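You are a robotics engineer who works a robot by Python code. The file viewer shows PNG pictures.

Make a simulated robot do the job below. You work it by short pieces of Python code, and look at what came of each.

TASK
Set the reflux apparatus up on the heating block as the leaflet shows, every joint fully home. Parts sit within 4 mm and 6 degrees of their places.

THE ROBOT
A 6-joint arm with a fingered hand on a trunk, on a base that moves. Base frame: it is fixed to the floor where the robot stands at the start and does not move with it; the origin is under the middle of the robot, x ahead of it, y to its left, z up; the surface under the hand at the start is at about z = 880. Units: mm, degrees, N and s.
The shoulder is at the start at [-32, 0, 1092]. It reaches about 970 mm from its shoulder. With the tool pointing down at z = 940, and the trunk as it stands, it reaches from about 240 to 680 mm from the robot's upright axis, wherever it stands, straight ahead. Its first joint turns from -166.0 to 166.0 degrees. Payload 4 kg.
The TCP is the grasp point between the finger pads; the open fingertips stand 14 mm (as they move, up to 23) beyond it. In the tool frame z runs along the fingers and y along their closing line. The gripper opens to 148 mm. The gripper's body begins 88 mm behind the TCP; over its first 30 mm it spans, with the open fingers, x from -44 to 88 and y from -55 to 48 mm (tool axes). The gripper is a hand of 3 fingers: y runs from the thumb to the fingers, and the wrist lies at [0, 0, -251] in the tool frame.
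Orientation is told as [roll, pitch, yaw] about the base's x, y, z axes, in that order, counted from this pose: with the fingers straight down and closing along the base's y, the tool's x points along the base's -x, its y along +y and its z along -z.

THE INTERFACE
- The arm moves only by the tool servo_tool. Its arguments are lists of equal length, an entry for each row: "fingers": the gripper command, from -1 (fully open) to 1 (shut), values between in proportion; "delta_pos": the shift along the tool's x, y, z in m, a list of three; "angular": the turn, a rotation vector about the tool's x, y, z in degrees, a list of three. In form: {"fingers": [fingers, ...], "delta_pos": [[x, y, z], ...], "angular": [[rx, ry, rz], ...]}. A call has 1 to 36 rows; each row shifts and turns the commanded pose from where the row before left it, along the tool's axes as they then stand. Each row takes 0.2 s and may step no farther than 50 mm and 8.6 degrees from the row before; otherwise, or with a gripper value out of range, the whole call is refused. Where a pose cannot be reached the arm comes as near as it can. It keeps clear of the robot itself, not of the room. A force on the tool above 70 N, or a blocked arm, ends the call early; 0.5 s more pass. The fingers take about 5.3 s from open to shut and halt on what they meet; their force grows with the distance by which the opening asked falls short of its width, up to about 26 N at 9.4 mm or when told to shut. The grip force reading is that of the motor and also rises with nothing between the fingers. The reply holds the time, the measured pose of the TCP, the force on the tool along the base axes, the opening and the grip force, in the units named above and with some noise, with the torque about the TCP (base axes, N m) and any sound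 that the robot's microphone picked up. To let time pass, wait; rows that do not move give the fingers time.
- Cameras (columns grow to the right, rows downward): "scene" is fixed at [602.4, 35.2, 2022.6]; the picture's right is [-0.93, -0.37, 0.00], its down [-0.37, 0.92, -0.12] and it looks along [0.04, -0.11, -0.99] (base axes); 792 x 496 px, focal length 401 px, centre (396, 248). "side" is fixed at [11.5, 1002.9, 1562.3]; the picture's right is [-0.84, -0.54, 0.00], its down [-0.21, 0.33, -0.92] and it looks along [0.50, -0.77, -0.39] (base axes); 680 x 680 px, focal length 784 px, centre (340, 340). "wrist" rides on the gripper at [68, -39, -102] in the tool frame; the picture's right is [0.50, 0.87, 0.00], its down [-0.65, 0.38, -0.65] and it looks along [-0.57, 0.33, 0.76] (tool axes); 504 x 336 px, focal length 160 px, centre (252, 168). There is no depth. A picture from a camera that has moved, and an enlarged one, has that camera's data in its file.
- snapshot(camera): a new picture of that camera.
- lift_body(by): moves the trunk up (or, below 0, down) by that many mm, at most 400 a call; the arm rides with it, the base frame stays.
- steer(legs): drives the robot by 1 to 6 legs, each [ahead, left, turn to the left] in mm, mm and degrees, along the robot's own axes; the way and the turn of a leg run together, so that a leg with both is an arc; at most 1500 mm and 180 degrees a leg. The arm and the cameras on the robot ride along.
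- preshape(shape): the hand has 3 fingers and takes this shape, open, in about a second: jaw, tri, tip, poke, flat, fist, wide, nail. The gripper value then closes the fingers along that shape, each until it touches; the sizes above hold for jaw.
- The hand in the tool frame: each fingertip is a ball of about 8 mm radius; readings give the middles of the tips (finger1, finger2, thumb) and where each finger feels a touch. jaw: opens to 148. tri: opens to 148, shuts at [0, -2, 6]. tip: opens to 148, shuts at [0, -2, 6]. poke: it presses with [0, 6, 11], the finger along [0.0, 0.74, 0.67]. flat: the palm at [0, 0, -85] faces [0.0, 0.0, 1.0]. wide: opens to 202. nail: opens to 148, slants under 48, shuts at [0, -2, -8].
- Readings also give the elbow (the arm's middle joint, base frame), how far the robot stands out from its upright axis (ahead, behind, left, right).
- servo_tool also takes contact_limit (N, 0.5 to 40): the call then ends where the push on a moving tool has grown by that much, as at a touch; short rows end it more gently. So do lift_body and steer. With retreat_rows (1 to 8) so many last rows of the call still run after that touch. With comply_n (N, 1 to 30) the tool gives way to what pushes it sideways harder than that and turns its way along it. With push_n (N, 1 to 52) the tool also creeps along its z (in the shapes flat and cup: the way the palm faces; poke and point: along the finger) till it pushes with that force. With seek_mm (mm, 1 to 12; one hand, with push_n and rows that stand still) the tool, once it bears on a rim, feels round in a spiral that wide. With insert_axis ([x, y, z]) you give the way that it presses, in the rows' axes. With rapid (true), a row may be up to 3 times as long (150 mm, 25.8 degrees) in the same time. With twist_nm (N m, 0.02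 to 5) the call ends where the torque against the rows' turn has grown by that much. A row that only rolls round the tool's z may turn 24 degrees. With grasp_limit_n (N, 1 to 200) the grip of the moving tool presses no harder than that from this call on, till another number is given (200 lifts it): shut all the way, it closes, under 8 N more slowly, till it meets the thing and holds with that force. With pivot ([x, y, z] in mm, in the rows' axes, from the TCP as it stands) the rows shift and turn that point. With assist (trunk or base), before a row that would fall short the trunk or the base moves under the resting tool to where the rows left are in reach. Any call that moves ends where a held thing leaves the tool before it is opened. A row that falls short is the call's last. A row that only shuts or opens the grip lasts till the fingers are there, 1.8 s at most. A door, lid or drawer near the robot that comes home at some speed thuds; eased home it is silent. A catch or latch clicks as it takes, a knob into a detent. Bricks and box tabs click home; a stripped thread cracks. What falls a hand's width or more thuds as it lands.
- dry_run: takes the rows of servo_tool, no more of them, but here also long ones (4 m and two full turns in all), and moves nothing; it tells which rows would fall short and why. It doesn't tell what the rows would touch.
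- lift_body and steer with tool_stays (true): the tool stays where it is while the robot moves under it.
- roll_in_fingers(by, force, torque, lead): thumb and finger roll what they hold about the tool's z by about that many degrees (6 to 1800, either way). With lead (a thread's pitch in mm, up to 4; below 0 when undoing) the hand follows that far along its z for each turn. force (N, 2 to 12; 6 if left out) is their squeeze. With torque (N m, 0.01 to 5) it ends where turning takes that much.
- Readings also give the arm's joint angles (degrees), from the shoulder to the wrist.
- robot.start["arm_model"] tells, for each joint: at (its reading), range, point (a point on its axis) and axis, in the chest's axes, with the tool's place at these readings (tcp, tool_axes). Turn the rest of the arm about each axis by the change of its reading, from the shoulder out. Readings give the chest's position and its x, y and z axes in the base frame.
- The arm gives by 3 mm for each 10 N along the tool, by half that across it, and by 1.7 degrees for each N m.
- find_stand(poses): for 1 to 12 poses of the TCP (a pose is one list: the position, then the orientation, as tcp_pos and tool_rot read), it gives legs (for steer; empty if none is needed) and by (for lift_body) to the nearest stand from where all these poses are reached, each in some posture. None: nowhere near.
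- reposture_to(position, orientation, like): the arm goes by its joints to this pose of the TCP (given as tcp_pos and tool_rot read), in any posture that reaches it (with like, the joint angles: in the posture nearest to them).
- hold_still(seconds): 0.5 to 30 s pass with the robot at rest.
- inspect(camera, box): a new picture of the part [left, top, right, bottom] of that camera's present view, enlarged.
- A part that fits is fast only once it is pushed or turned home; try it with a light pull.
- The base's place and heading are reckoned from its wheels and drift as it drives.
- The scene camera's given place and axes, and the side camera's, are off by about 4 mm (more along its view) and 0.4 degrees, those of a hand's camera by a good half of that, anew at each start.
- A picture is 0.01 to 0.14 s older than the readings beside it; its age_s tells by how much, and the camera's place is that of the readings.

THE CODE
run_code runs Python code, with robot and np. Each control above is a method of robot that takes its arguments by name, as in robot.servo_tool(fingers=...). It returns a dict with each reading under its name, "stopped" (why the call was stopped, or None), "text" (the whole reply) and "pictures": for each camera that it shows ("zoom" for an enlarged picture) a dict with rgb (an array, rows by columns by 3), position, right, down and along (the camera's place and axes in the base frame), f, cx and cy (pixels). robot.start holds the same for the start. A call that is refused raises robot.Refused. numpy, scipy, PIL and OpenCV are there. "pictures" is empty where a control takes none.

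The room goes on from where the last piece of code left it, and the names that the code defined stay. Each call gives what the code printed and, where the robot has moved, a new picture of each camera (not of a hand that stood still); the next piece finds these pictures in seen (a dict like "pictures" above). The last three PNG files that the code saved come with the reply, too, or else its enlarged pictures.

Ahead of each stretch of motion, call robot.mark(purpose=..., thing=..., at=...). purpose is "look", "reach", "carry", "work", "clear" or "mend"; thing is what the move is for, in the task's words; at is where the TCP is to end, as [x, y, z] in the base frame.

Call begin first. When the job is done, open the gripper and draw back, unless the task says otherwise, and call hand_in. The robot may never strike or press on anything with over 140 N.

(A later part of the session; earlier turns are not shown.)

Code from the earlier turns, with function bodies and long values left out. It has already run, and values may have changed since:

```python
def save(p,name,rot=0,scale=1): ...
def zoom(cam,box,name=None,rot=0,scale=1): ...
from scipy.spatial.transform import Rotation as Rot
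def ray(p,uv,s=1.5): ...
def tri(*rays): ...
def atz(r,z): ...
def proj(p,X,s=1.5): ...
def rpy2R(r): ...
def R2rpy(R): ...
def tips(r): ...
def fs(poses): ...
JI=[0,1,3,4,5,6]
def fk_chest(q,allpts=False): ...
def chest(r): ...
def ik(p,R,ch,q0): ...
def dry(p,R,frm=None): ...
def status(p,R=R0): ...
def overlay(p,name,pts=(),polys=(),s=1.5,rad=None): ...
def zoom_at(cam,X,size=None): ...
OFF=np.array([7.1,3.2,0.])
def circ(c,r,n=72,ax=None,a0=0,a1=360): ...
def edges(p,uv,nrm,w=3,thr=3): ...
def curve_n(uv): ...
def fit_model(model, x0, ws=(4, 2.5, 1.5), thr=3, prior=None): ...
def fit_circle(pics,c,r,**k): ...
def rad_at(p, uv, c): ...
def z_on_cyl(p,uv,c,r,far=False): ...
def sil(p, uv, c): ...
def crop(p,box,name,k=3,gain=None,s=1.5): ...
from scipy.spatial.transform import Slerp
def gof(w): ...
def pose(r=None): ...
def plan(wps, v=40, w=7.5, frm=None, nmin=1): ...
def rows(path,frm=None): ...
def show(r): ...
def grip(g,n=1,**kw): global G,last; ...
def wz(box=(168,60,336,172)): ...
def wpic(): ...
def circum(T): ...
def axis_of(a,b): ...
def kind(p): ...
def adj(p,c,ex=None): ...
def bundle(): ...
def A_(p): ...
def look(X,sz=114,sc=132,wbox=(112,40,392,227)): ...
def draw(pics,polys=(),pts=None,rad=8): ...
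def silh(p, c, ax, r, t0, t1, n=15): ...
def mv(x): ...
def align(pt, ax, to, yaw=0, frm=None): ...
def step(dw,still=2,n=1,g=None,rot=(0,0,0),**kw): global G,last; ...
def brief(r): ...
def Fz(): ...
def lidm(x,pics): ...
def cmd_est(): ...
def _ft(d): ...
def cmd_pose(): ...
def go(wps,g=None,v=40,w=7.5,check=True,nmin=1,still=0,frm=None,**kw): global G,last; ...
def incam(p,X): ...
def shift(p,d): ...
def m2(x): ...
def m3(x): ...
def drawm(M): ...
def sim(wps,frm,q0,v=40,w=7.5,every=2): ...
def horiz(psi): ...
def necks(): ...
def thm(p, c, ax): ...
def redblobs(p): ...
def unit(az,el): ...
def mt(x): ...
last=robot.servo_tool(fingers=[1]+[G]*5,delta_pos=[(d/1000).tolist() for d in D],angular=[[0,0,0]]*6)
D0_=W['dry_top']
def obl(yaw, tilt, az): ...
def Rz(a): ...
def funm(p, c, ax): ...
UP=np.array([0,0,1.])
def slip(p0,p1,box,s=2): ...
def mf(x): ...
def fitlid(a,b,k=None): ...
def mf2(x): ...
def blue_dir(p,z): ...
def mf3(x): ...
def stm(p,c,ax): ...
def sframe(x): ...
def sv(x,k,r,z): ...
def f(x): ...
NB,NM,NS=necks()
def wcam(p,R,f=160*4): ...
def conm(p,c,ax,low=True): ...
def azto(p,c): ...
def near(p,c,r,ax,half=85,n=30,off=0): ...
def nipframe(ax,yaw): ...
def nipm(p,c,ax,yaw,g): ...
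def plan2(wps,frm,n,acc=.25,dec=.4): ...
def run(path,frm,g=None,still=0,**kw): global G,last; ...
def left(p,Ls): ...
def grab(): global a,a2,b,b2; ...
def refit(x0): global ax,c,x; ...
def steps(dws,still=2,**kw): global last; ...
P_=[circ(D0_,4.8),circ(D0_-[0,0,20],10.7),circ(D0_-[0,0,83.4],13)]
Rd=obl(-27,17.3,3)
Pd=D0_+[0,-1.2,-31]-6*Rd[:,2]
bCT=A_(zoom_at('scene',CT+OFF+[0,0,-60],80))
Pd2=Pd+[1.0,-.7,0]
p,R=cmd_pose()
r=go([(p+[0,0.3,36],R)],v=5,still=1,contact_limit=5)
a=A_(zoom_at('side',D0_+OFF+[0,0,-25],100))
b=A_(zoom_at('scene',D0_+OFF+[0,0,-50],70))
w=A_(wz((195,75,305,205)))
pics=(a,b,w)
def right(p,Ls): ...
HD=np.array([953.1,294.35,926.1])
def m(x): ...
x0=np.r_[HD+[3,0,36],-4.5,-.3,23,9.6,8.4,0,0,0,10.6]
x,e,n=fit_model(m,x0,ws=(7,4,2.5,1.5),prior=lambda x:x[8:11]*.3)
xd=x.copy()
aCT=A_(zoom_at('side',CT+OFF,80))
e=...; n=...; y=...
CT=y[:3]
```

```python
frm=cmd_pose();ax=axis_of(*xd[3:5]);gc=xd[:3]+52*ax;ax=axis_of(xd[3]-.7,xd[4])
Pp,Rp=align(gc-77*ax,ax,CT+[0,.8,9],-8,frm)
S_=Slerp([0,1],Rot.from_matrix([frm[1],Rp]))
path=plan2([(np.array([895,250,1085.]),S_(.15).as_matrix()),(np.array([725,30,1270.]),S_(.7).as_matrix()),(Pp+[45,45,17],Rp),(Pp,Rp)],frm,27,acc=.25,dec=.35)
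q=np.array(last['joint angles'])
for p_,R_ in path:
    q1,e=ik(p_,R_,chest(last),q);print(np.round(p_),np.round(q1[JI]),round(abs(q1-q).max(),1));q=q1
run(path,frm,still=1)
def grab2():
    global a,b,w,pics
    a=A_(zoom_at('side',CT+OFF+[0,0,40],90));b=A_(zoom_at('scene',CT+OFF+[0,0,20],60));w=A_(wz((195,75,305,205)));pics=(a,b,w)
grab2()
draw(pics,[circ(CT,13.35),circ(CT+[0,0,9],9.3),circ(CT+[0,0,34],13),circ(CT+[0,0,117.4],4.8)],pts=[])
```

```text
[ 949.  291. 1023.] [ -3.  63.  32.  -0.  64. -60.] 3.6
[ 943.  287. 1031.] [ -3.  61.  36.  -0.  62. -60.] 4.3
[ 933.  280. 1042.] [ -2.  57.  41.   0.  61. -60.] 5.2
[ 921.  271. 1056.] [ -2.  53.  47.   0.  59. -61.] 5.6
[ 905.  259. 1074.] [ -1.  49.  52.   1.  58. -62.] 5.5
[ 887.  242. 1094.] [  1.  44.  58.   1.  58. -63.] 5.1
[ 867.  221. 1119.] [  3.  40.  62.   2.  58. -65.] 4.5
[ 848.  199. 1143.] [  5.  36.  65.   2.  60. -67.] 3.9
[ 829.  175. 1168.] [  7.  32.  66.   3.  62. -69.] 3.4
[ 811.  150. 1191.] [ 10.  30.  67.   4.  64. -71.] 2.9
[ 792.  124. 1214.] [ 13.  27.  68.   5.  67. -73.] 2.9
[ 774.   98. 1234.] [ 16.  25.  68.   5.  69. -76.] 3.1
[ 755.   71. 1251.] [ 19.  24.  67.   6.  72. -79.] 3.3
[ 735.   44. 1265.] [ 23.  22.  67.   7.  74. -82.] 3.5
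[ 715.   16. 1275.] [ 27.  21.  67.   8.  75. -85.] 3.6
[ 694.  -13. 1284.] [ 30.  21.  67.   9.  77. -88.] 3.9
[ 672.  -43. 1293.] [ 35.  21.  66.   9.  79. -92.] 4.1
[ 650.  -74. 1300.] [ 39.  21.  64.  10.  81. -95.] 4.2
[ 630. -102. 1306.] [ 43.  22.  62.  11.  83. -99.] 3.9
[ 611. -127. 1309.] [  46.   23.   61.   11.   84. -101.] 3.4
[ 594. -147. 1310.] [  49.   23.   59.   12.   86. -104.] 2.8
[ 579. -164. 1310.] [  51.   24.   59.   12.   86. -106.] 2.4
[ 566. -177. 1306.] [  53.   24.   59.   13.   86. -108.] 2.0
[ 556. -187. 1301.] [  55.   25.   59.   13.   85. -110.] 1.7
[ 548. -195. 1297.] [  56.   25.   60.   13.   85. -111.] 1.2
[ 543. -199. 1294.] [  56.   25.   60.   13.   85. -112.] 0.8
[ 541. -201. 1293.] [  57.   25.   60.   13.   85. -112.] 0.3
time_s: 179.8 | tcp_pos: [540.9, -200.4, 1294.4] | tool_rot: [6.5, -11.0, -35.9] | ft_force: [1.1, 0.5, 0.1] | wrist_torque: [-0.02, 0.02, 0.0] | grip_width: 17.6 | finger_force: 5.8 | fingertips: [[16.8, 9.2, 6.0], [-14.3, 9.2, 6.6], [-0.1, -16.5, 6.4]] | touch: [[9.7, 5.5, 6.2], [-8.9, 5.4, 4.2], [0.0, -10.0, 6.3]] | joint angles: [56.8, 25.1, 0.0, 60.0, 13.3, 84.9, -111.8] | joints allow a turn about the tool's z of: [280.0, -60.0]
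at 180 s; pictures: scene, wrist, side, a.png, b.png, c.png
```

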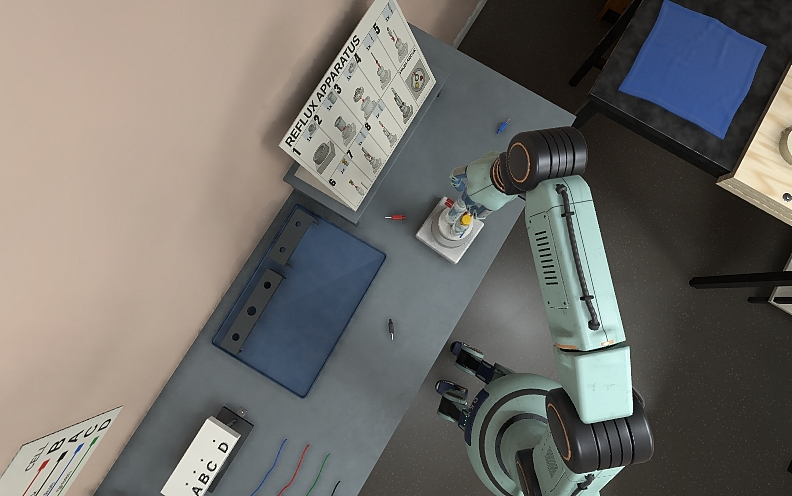

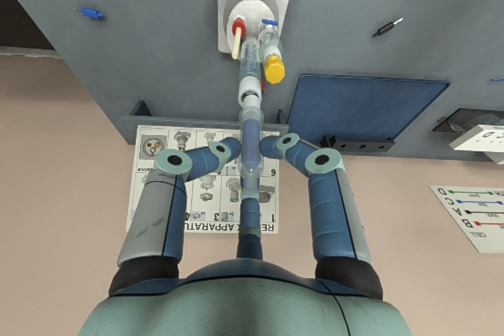

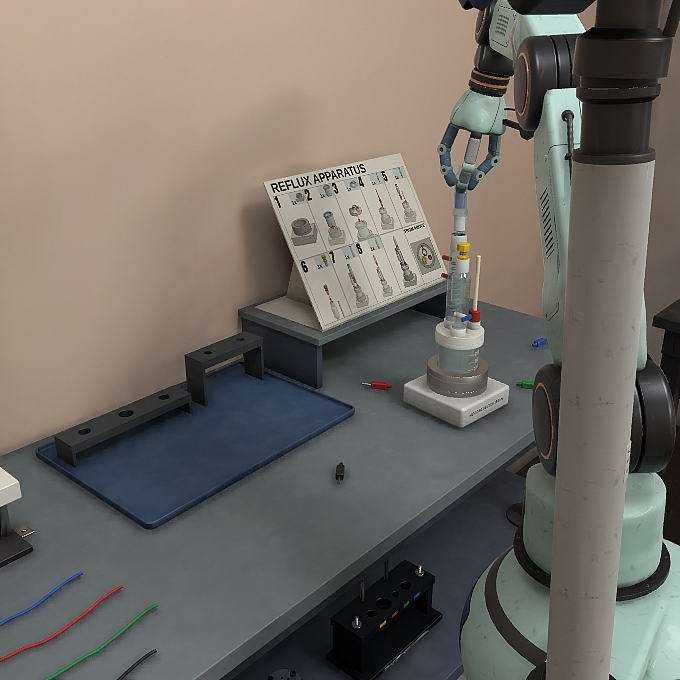

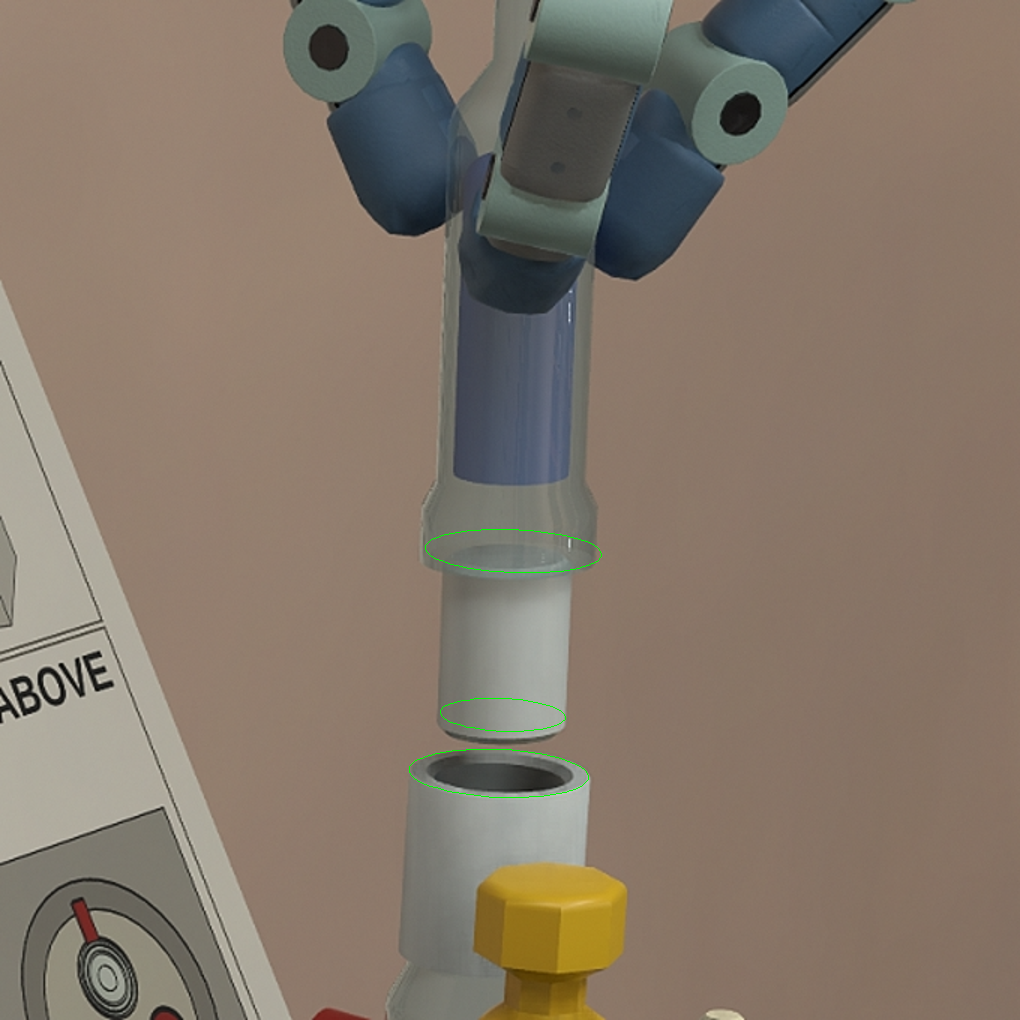

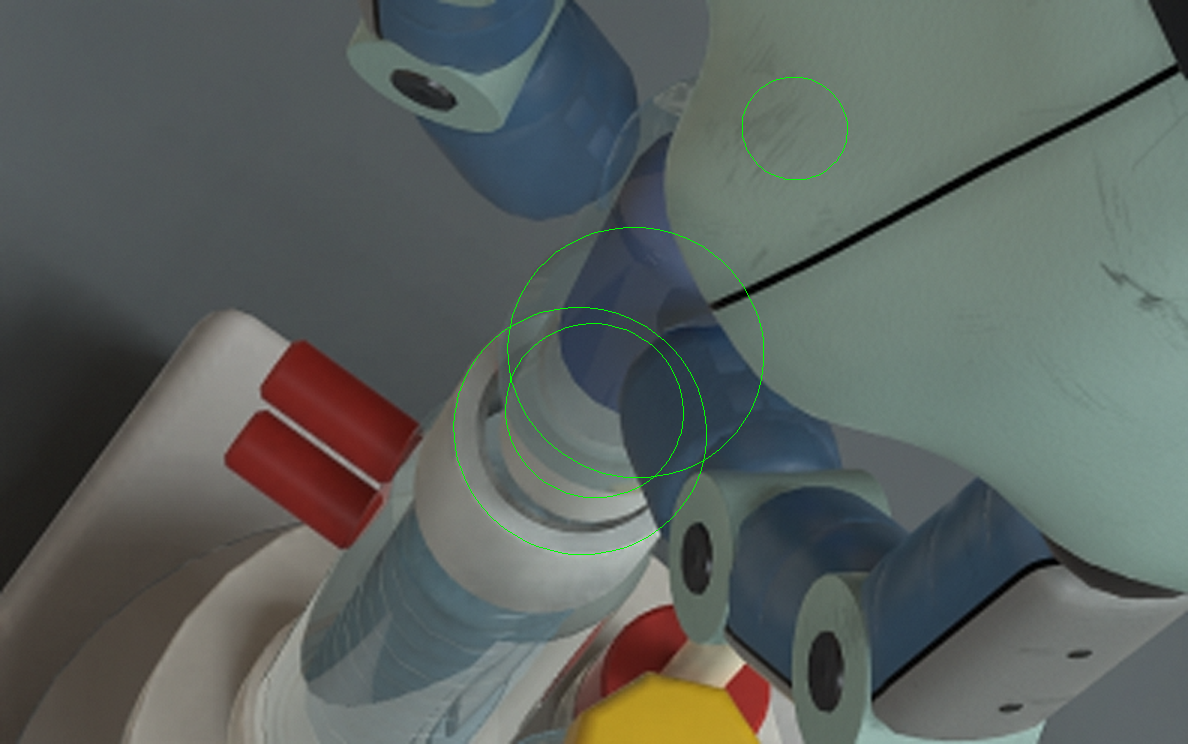

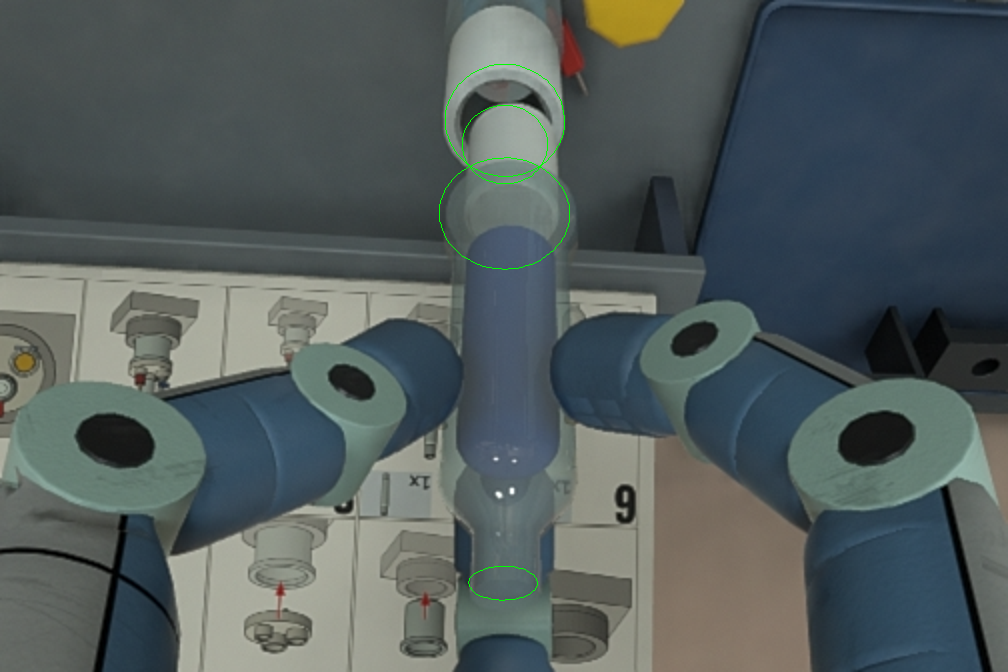

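```python
def m(x):
    s=x[:3];ax=axis_of(*x[3:5]);L,rc,rb=25.04,9.48,8.44;ws=shift(w,x[5:8])
    A=silh(a,s,ax,rc,-L+3,-5,10)+[near(a,s,13,ax,60)]+silh(a,s,ax,rb,13,38,12)+silh(a,s,ax,10.7,13,40,12)+left(a,silh(a,s,ax,4.8,75,82,6))
    C=silh(ws,s,ax,rc,-L+3,-10,8)+[near(ws,s-L*ax,rc-.3,ax,60),circ(s+83.4*ax,4.8,24,ax=ax)]+silh(ws,s,ax,rb,13,54,20)+silh(ws,s,ax,4.8,75,82,6)+[near(ws,CT,13.35,UP,120)]+silh(ws,CT,UP,13.35,-26,-2,10)+[near(ws,CT-[0,0,28],13.35,UP,60)]
    Bq=left(b,silh(b,s,ax,rb,13,54,20))+[near(b,s-L*ax,rc-.3,ax,45,off=-15)]
    return [(a,l) for l in A]+[(ws,l) for l in C]+[(b,l) for l in Bq]
x,e,n=fit_model(m,np.r_[CT+[.3,1,33],1,0,0,0,0],ws=(5,3,2,1.5),prior=lambda x:x[5:8]*.3);ax=axis_of(*x[3:5])
print(x,e,n,'bottom',x[:3]-25*ax-CT,'grip',x[:3]+52*ax-CT)
drawm(m(x))
```

```text
[ 540.14 -198.1  1235.4     2.05   -1.11   -0.95    0.25    0.78] 0.2618118441738778 289 bottom [-0.69  1.97  7.94] grip [ 2.06  0.48 84.88]
at 180 s; pictures: a.png, b.png, c.png
```

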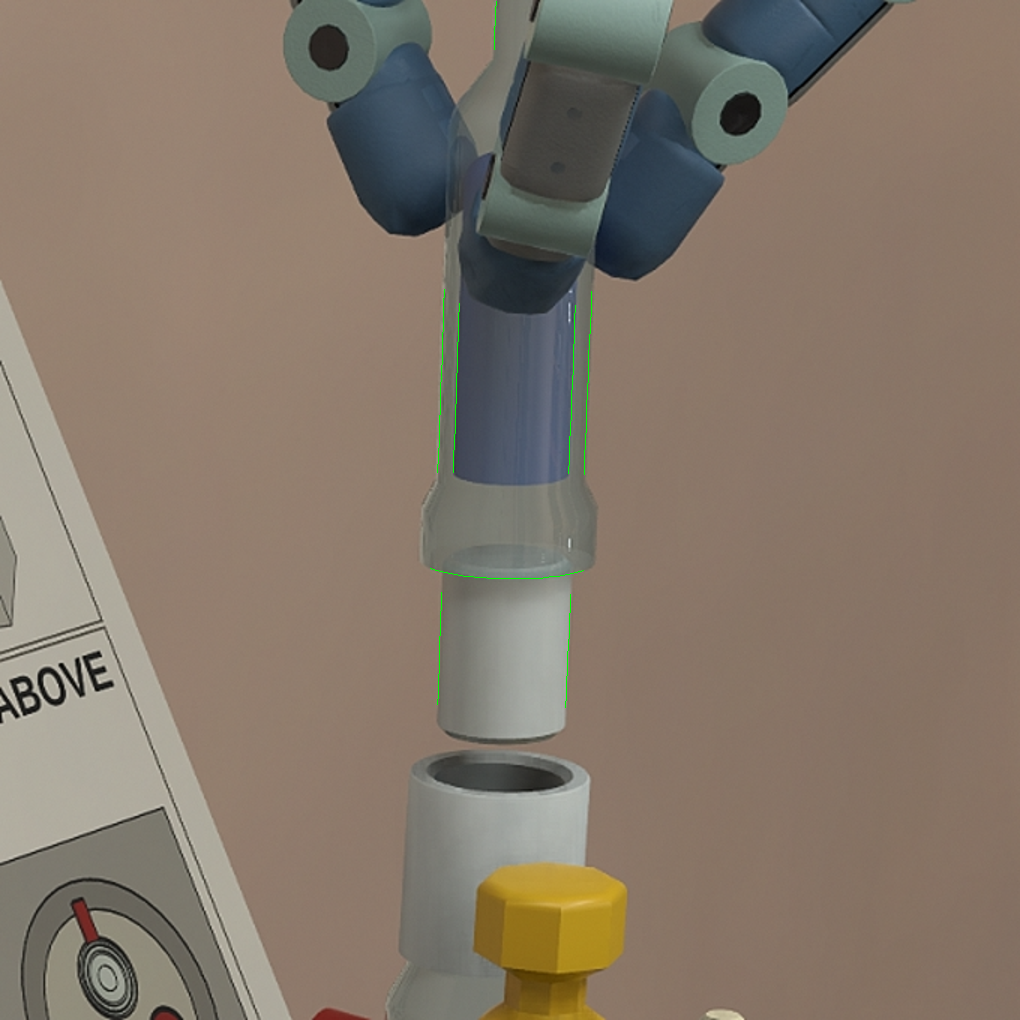

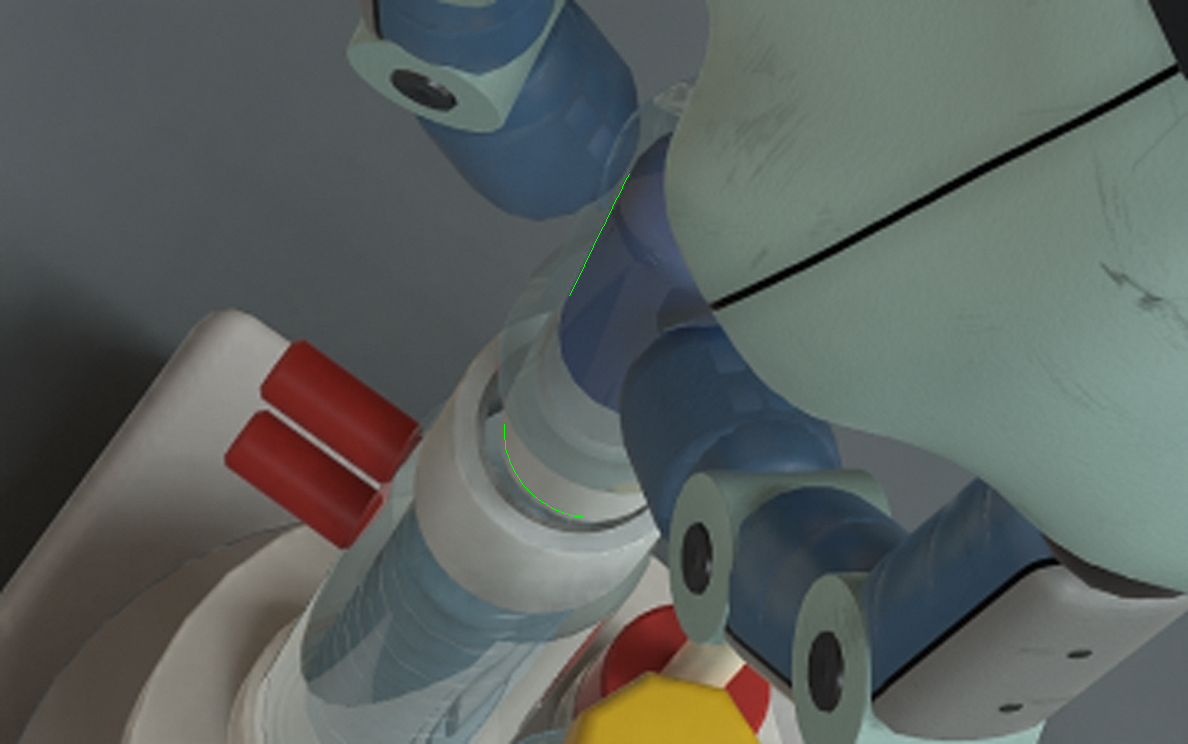

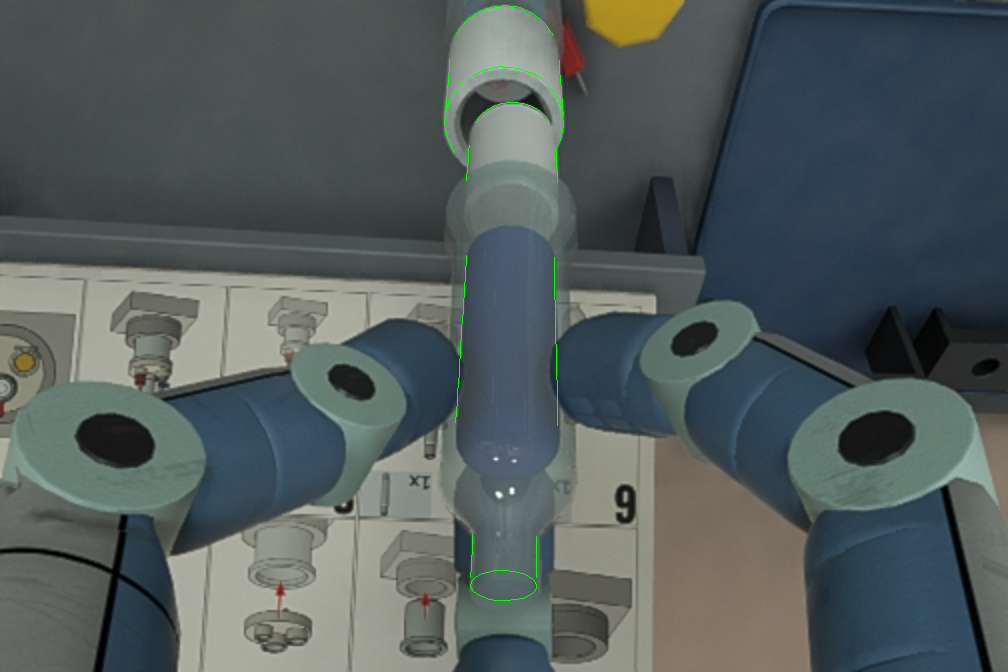

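```python
frm=cmd_pose()
Pp,Rp=align(x[:3]-25*ax,ax,CT+[0,0,3],0,frm)
go([(Pp,Rp)],v=3,w=.9,frm=frm,still=1,contact_limit=4)
grab2()
x,e,n=fit_model(m,np.r_[CT+[0,0,28.2],0,0,0,0,0],ws=(7,5,3,2,1.5),prior=lambda x:x[5:8]*.3);ax=axis_of(*x[3:5])
print(x,e,n,'bottom',x[:3]-25*ax-CT,'grip',x[:3]+52*ax-CT)
drawm(m(x))
```

```text
time_s: 181.1 | tcp_pos: [539.8, -201.3, 1288.9] | tool_rot: [6.6, -13.2, -35.9] | ft_force: [-0.1, 0.5, -1.0] | wrist_torque: [-0.02, 0.01, -0.01] | grip_width: 17.2 | finger_force: 5.7 | fingertips: [[14.7, 8.4, 5.4], [-14.3, 9.2, 6.6], [-0.1, -16.5, 6.4]] | touch: [[9.9, 6.9, 6.6], [-8.8, 5.5, 4.6], [0.9, -9.8, 5.8]] | joint angles: [57.3, 23.1, 0.0, 64.5, 14.5, 80.5, -113.2] | joints allow a turn about the tool's z of: [280.0, -50.0]
[ 541.32 -200.28 1229.9    -0.06    0.89   -1.19    1.37   -0.76] 0.45321735801667595 298 bottom [ 1.41 -1.08  2.42] grip [ 1.32  0.12 79.41]
at 181 s; pictures: scene, wrist, side, a.png, b.png, c.png
```

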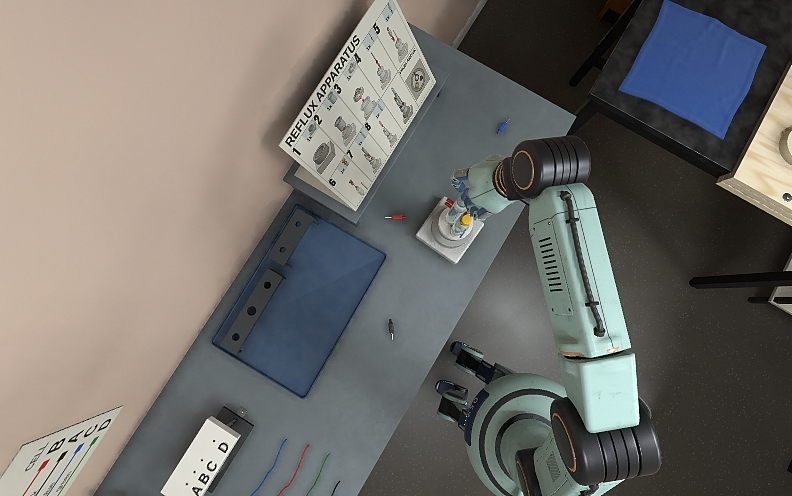

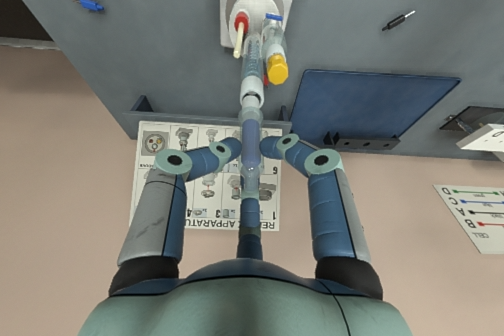

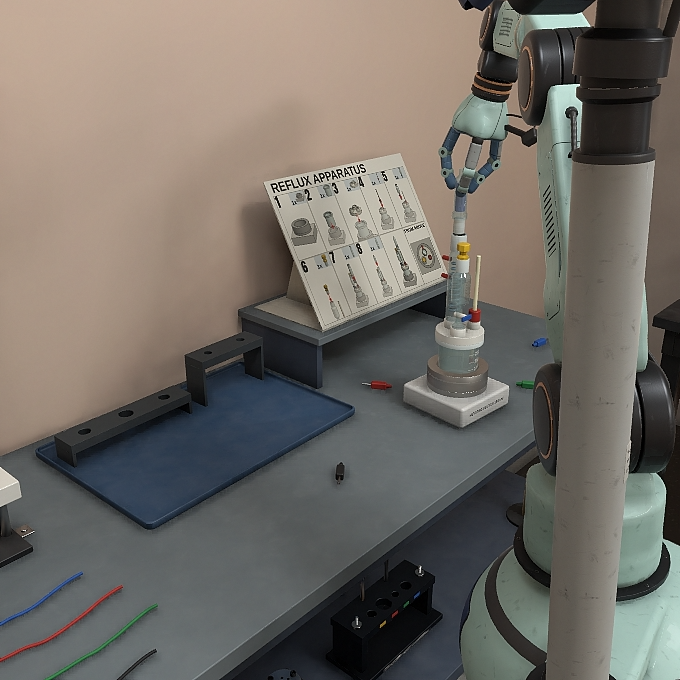

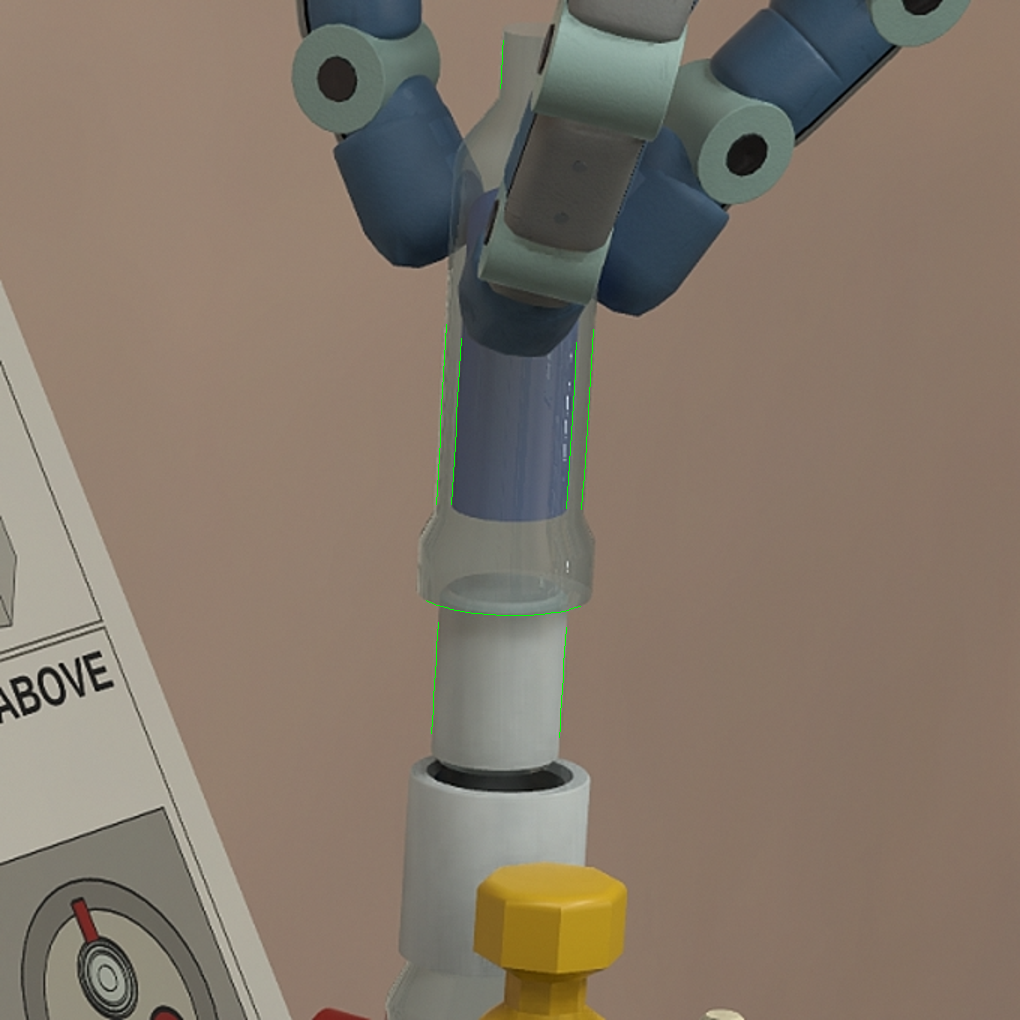

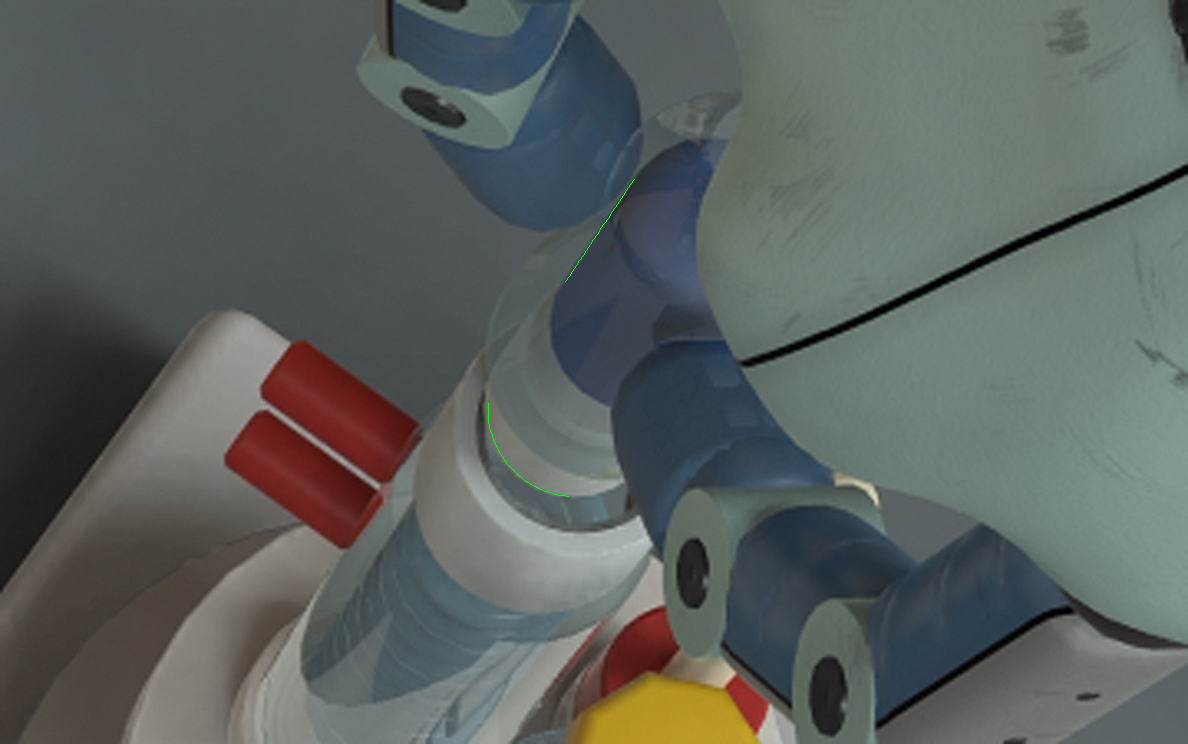

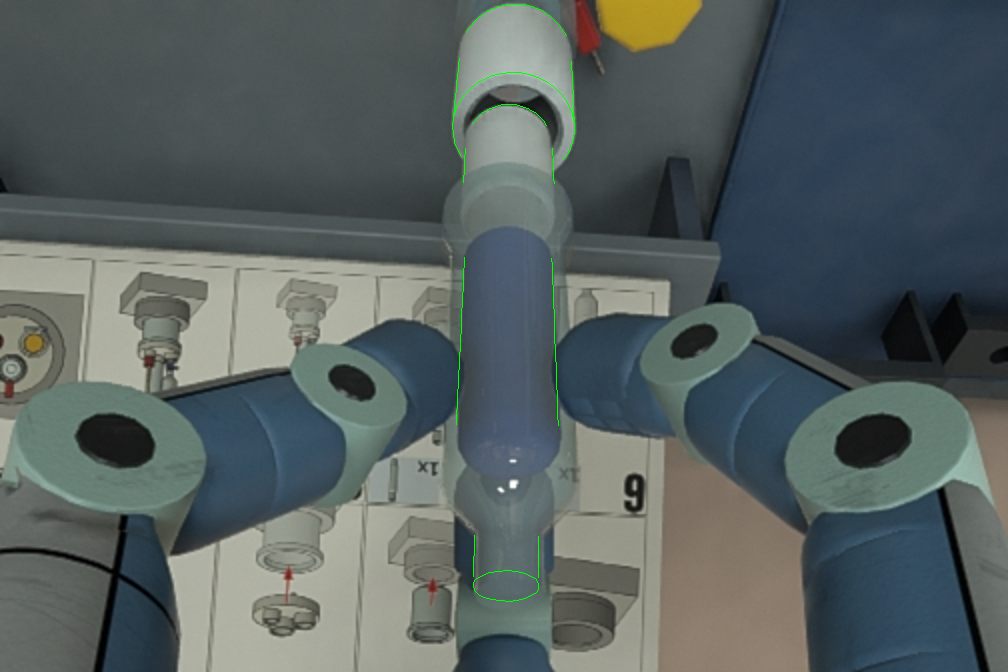

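```python
steps([[-1.1,.8,-.3],[-.3,.2,-.8],[0,0,-1.5],[0,0,-2],[0,0,-2.5],[0,-.2,-3],[0,-.3,-3.5],[0,-.3,-3.5],[0,0,-3.5],[0,0,-3.5],[0,0,-3],[0,0,-2],[0,0,-1.2]],contact_limit=4)
grab2()
draw(pics,[circ(CT,13.35),circ(CT+[0,0,83.4],4.8)],pts=[])
```

```text
time_s: 184.5 | tcp_pos: [537.5, -201.1, 1260.4] | tool_rot: [6.6, -13.2, -35.9] | ft_force: [0.3, -0.1, 0.5] | wrist_torque: [0.01, 0.02, 0.01] | grip_width: 17.7 | finger_force: 6.7 | fingertips: [[16.1, 8.9, 4.9], [-13.6, 7.7, 5.8], [-0.1, -16.5, 6.4]] | touch: [[9.9, 5.8, 6.7], [-10.0, 5.3, 4.7], [0.8, -10.2, 5.7]] | joint angles: [57.3, 22.5, 0.0, 70.0, 14.7, 75.7, -114.5] | joints allow a turn about the tool's z of: [280.0, -50.0] | stopped in row 14: the force on the tool changed by as much as was asked; the commanded pose now lies on the row's line, as far along as the tool got
at 185 s; pictures: scene, wrist, side, a.png, b.png, c.png
```

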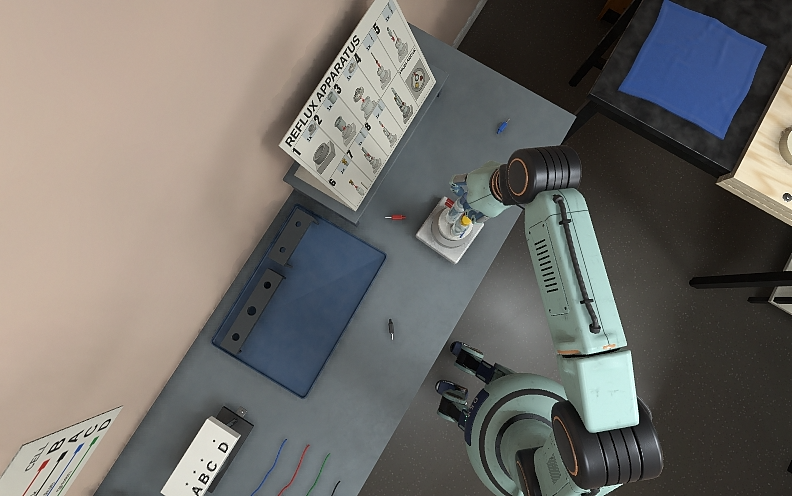

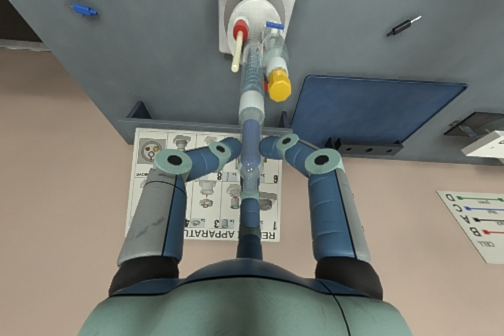

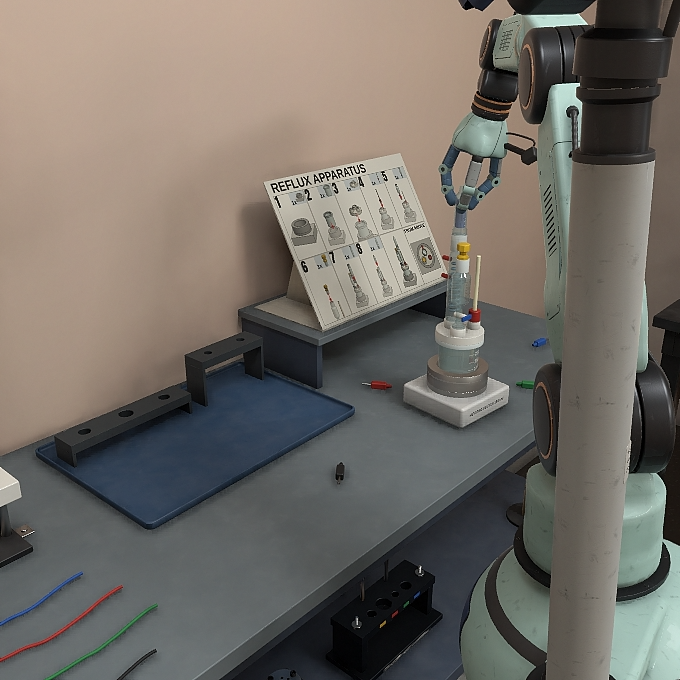

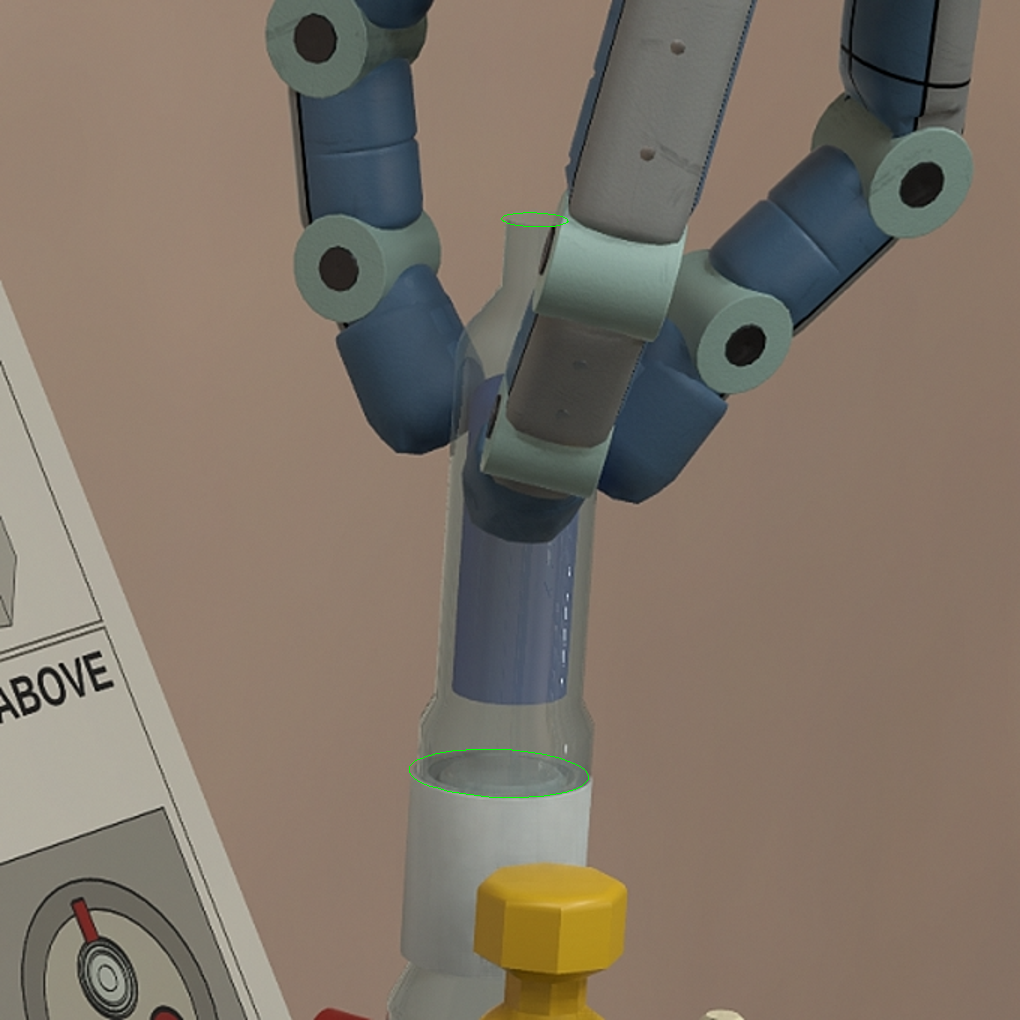

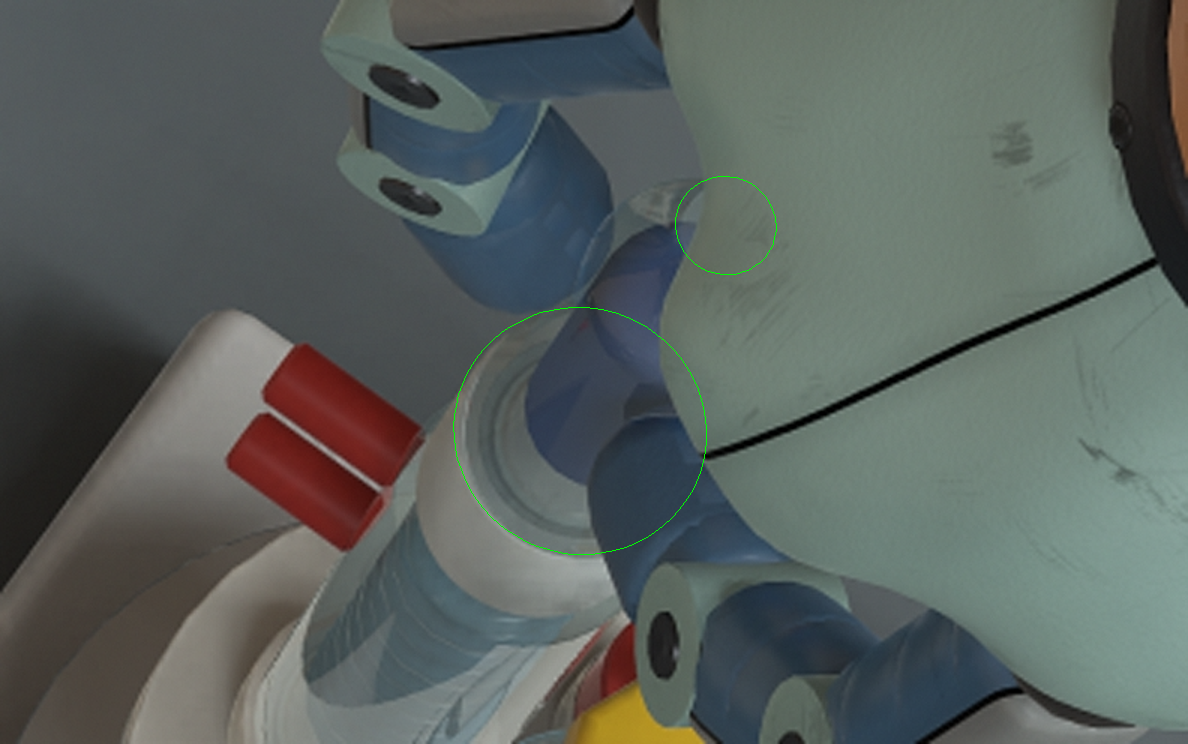

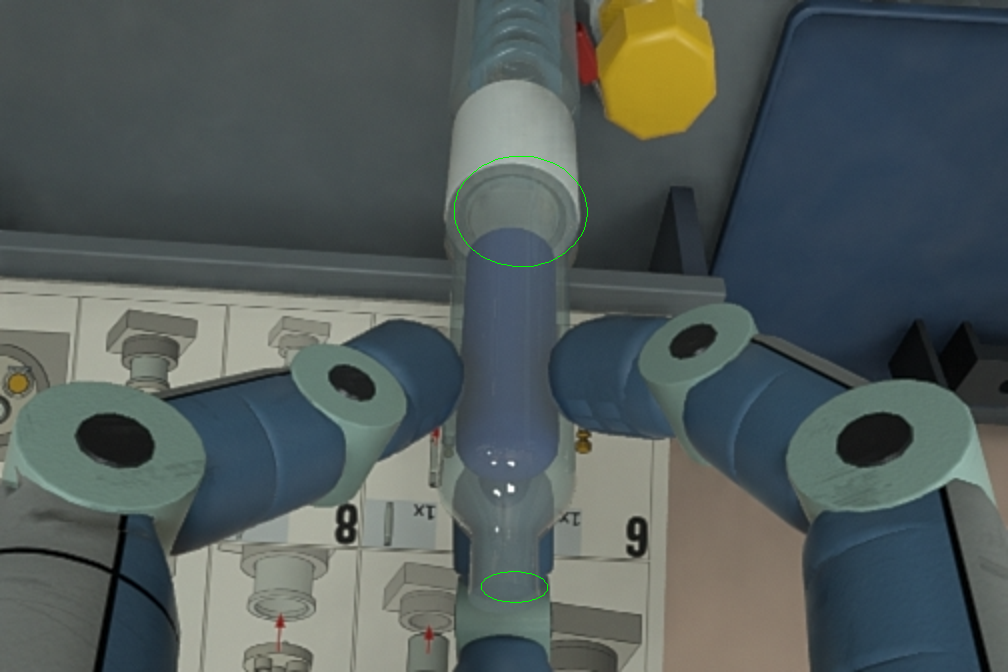

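```python
p,R=cmd_pose()
E_=np.array([585,-10,1335.]);RE=Rot.from_euler('z',15,degrees=True).as_matrix()@R
robot.mark(purpose='clear',thing='drying tube',at=E_.tolist())
path=plan2([(p+[0,0,40],R),(p+[1,3,68],R),(p+[10,45,78],R),(E_,RE)],(p,R),16,acc=.45,dec=.3)
print(np.round([q_[0] for q_ in path]))
d_,a_=rows(path,(p,R));t=robot.dry_run(fingers=[-1]*len(d_),delta_pos=d_,angular=a_)['text'];print(t)
if 'every row' in t:
    r=grip(gof(42),1)
    if 'touch' not in r: run(path,(p,R),g=-1)
fa=A_(zoom_at('side',NB+OFF+[0,0,40],260));fb=A_(zoom_at('scene',NB+OFF+[-10,0,50],110));fc=A_(zoom_at('side',NB+OFF+[-15,0,-30],114))
overlay(fa,'a.png');overlay(fb,'b.png');overlay(fc,'c.png')
```

```text
[[ 538. -202. 1263.]
 [ 538. -202. 1270.]
 [ 538. -202. 1280.]
 [ 538. -202. 1293.]
 [ 538. -201. 1311.]
 [ 539. -198. 1329.]
 [ 543. -177. 1336.]
 [ 549. -150. 1338.]
 [ 555. -126. 1338.]
 [ 561. -102. 1338.]
 [ 567.  -77. 1338.]
 [ 573.  -54. 1337.]
 [ 578.  -35. 1336.]
 [ 582.  -22. 1336.]
 [ 584.  -13. 1335.]
 [ 585.  -10. 1335.]]
every row is in reach
fingertips at the last pose, as now bent (base frame): [[575.0, 4.0, 1328.0], [601.0, -7.0, 1333.0], [581.0, -25.0, 1327.0]]
time_s: 185.7 | tcp_pos: [537.6, -201.2, 1260.2] | tool_rot: [6.8, -13.3, -35.8] | ft_force: [-0.6, 0.4, 0.0] | mean force: [0.15, 0.11, 0.43] | wrist_torque: [0.01, -0.01, 0.01] | grip_width: 41.4 | finger_force: 0.1 | fingertips: [[24.4, 13.4, 6.2], [-25.6, 15.7, 6.0], [0.4, -29.1, 5.5]] | joint angles: [57.3, 22.5, 0.0, 70.1, 14.7, 75.7, -114.5] | joints allow a turn about the tool's z of: [280.0, -50.0]
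time_s: 189.2 | tcp_pos: [585.1, -10.6, 1334.0] | tool_rot: [6.6, -13.3, -21.0] | ft_force: [-0.1, 1.1, 1.2] | wrist_torque: [0.0, -0.05, 0.01] | grip_width: 147.1 | finger_force: 0.0 | fingertips: [[71.5, 40.7, 6.0], [-70.7, 41.5, 5.3], [0.1, -82.0, 6.6]] | joint angles: [39.4, 6.3, 0.0, 79.5, 13.1, 80.8, -110.0] | joints allow a turn about the tool's z of: [280.0, -60.0]
at 189 s; pictures: scene, wrist, side, a.png, b.png, c.png
```

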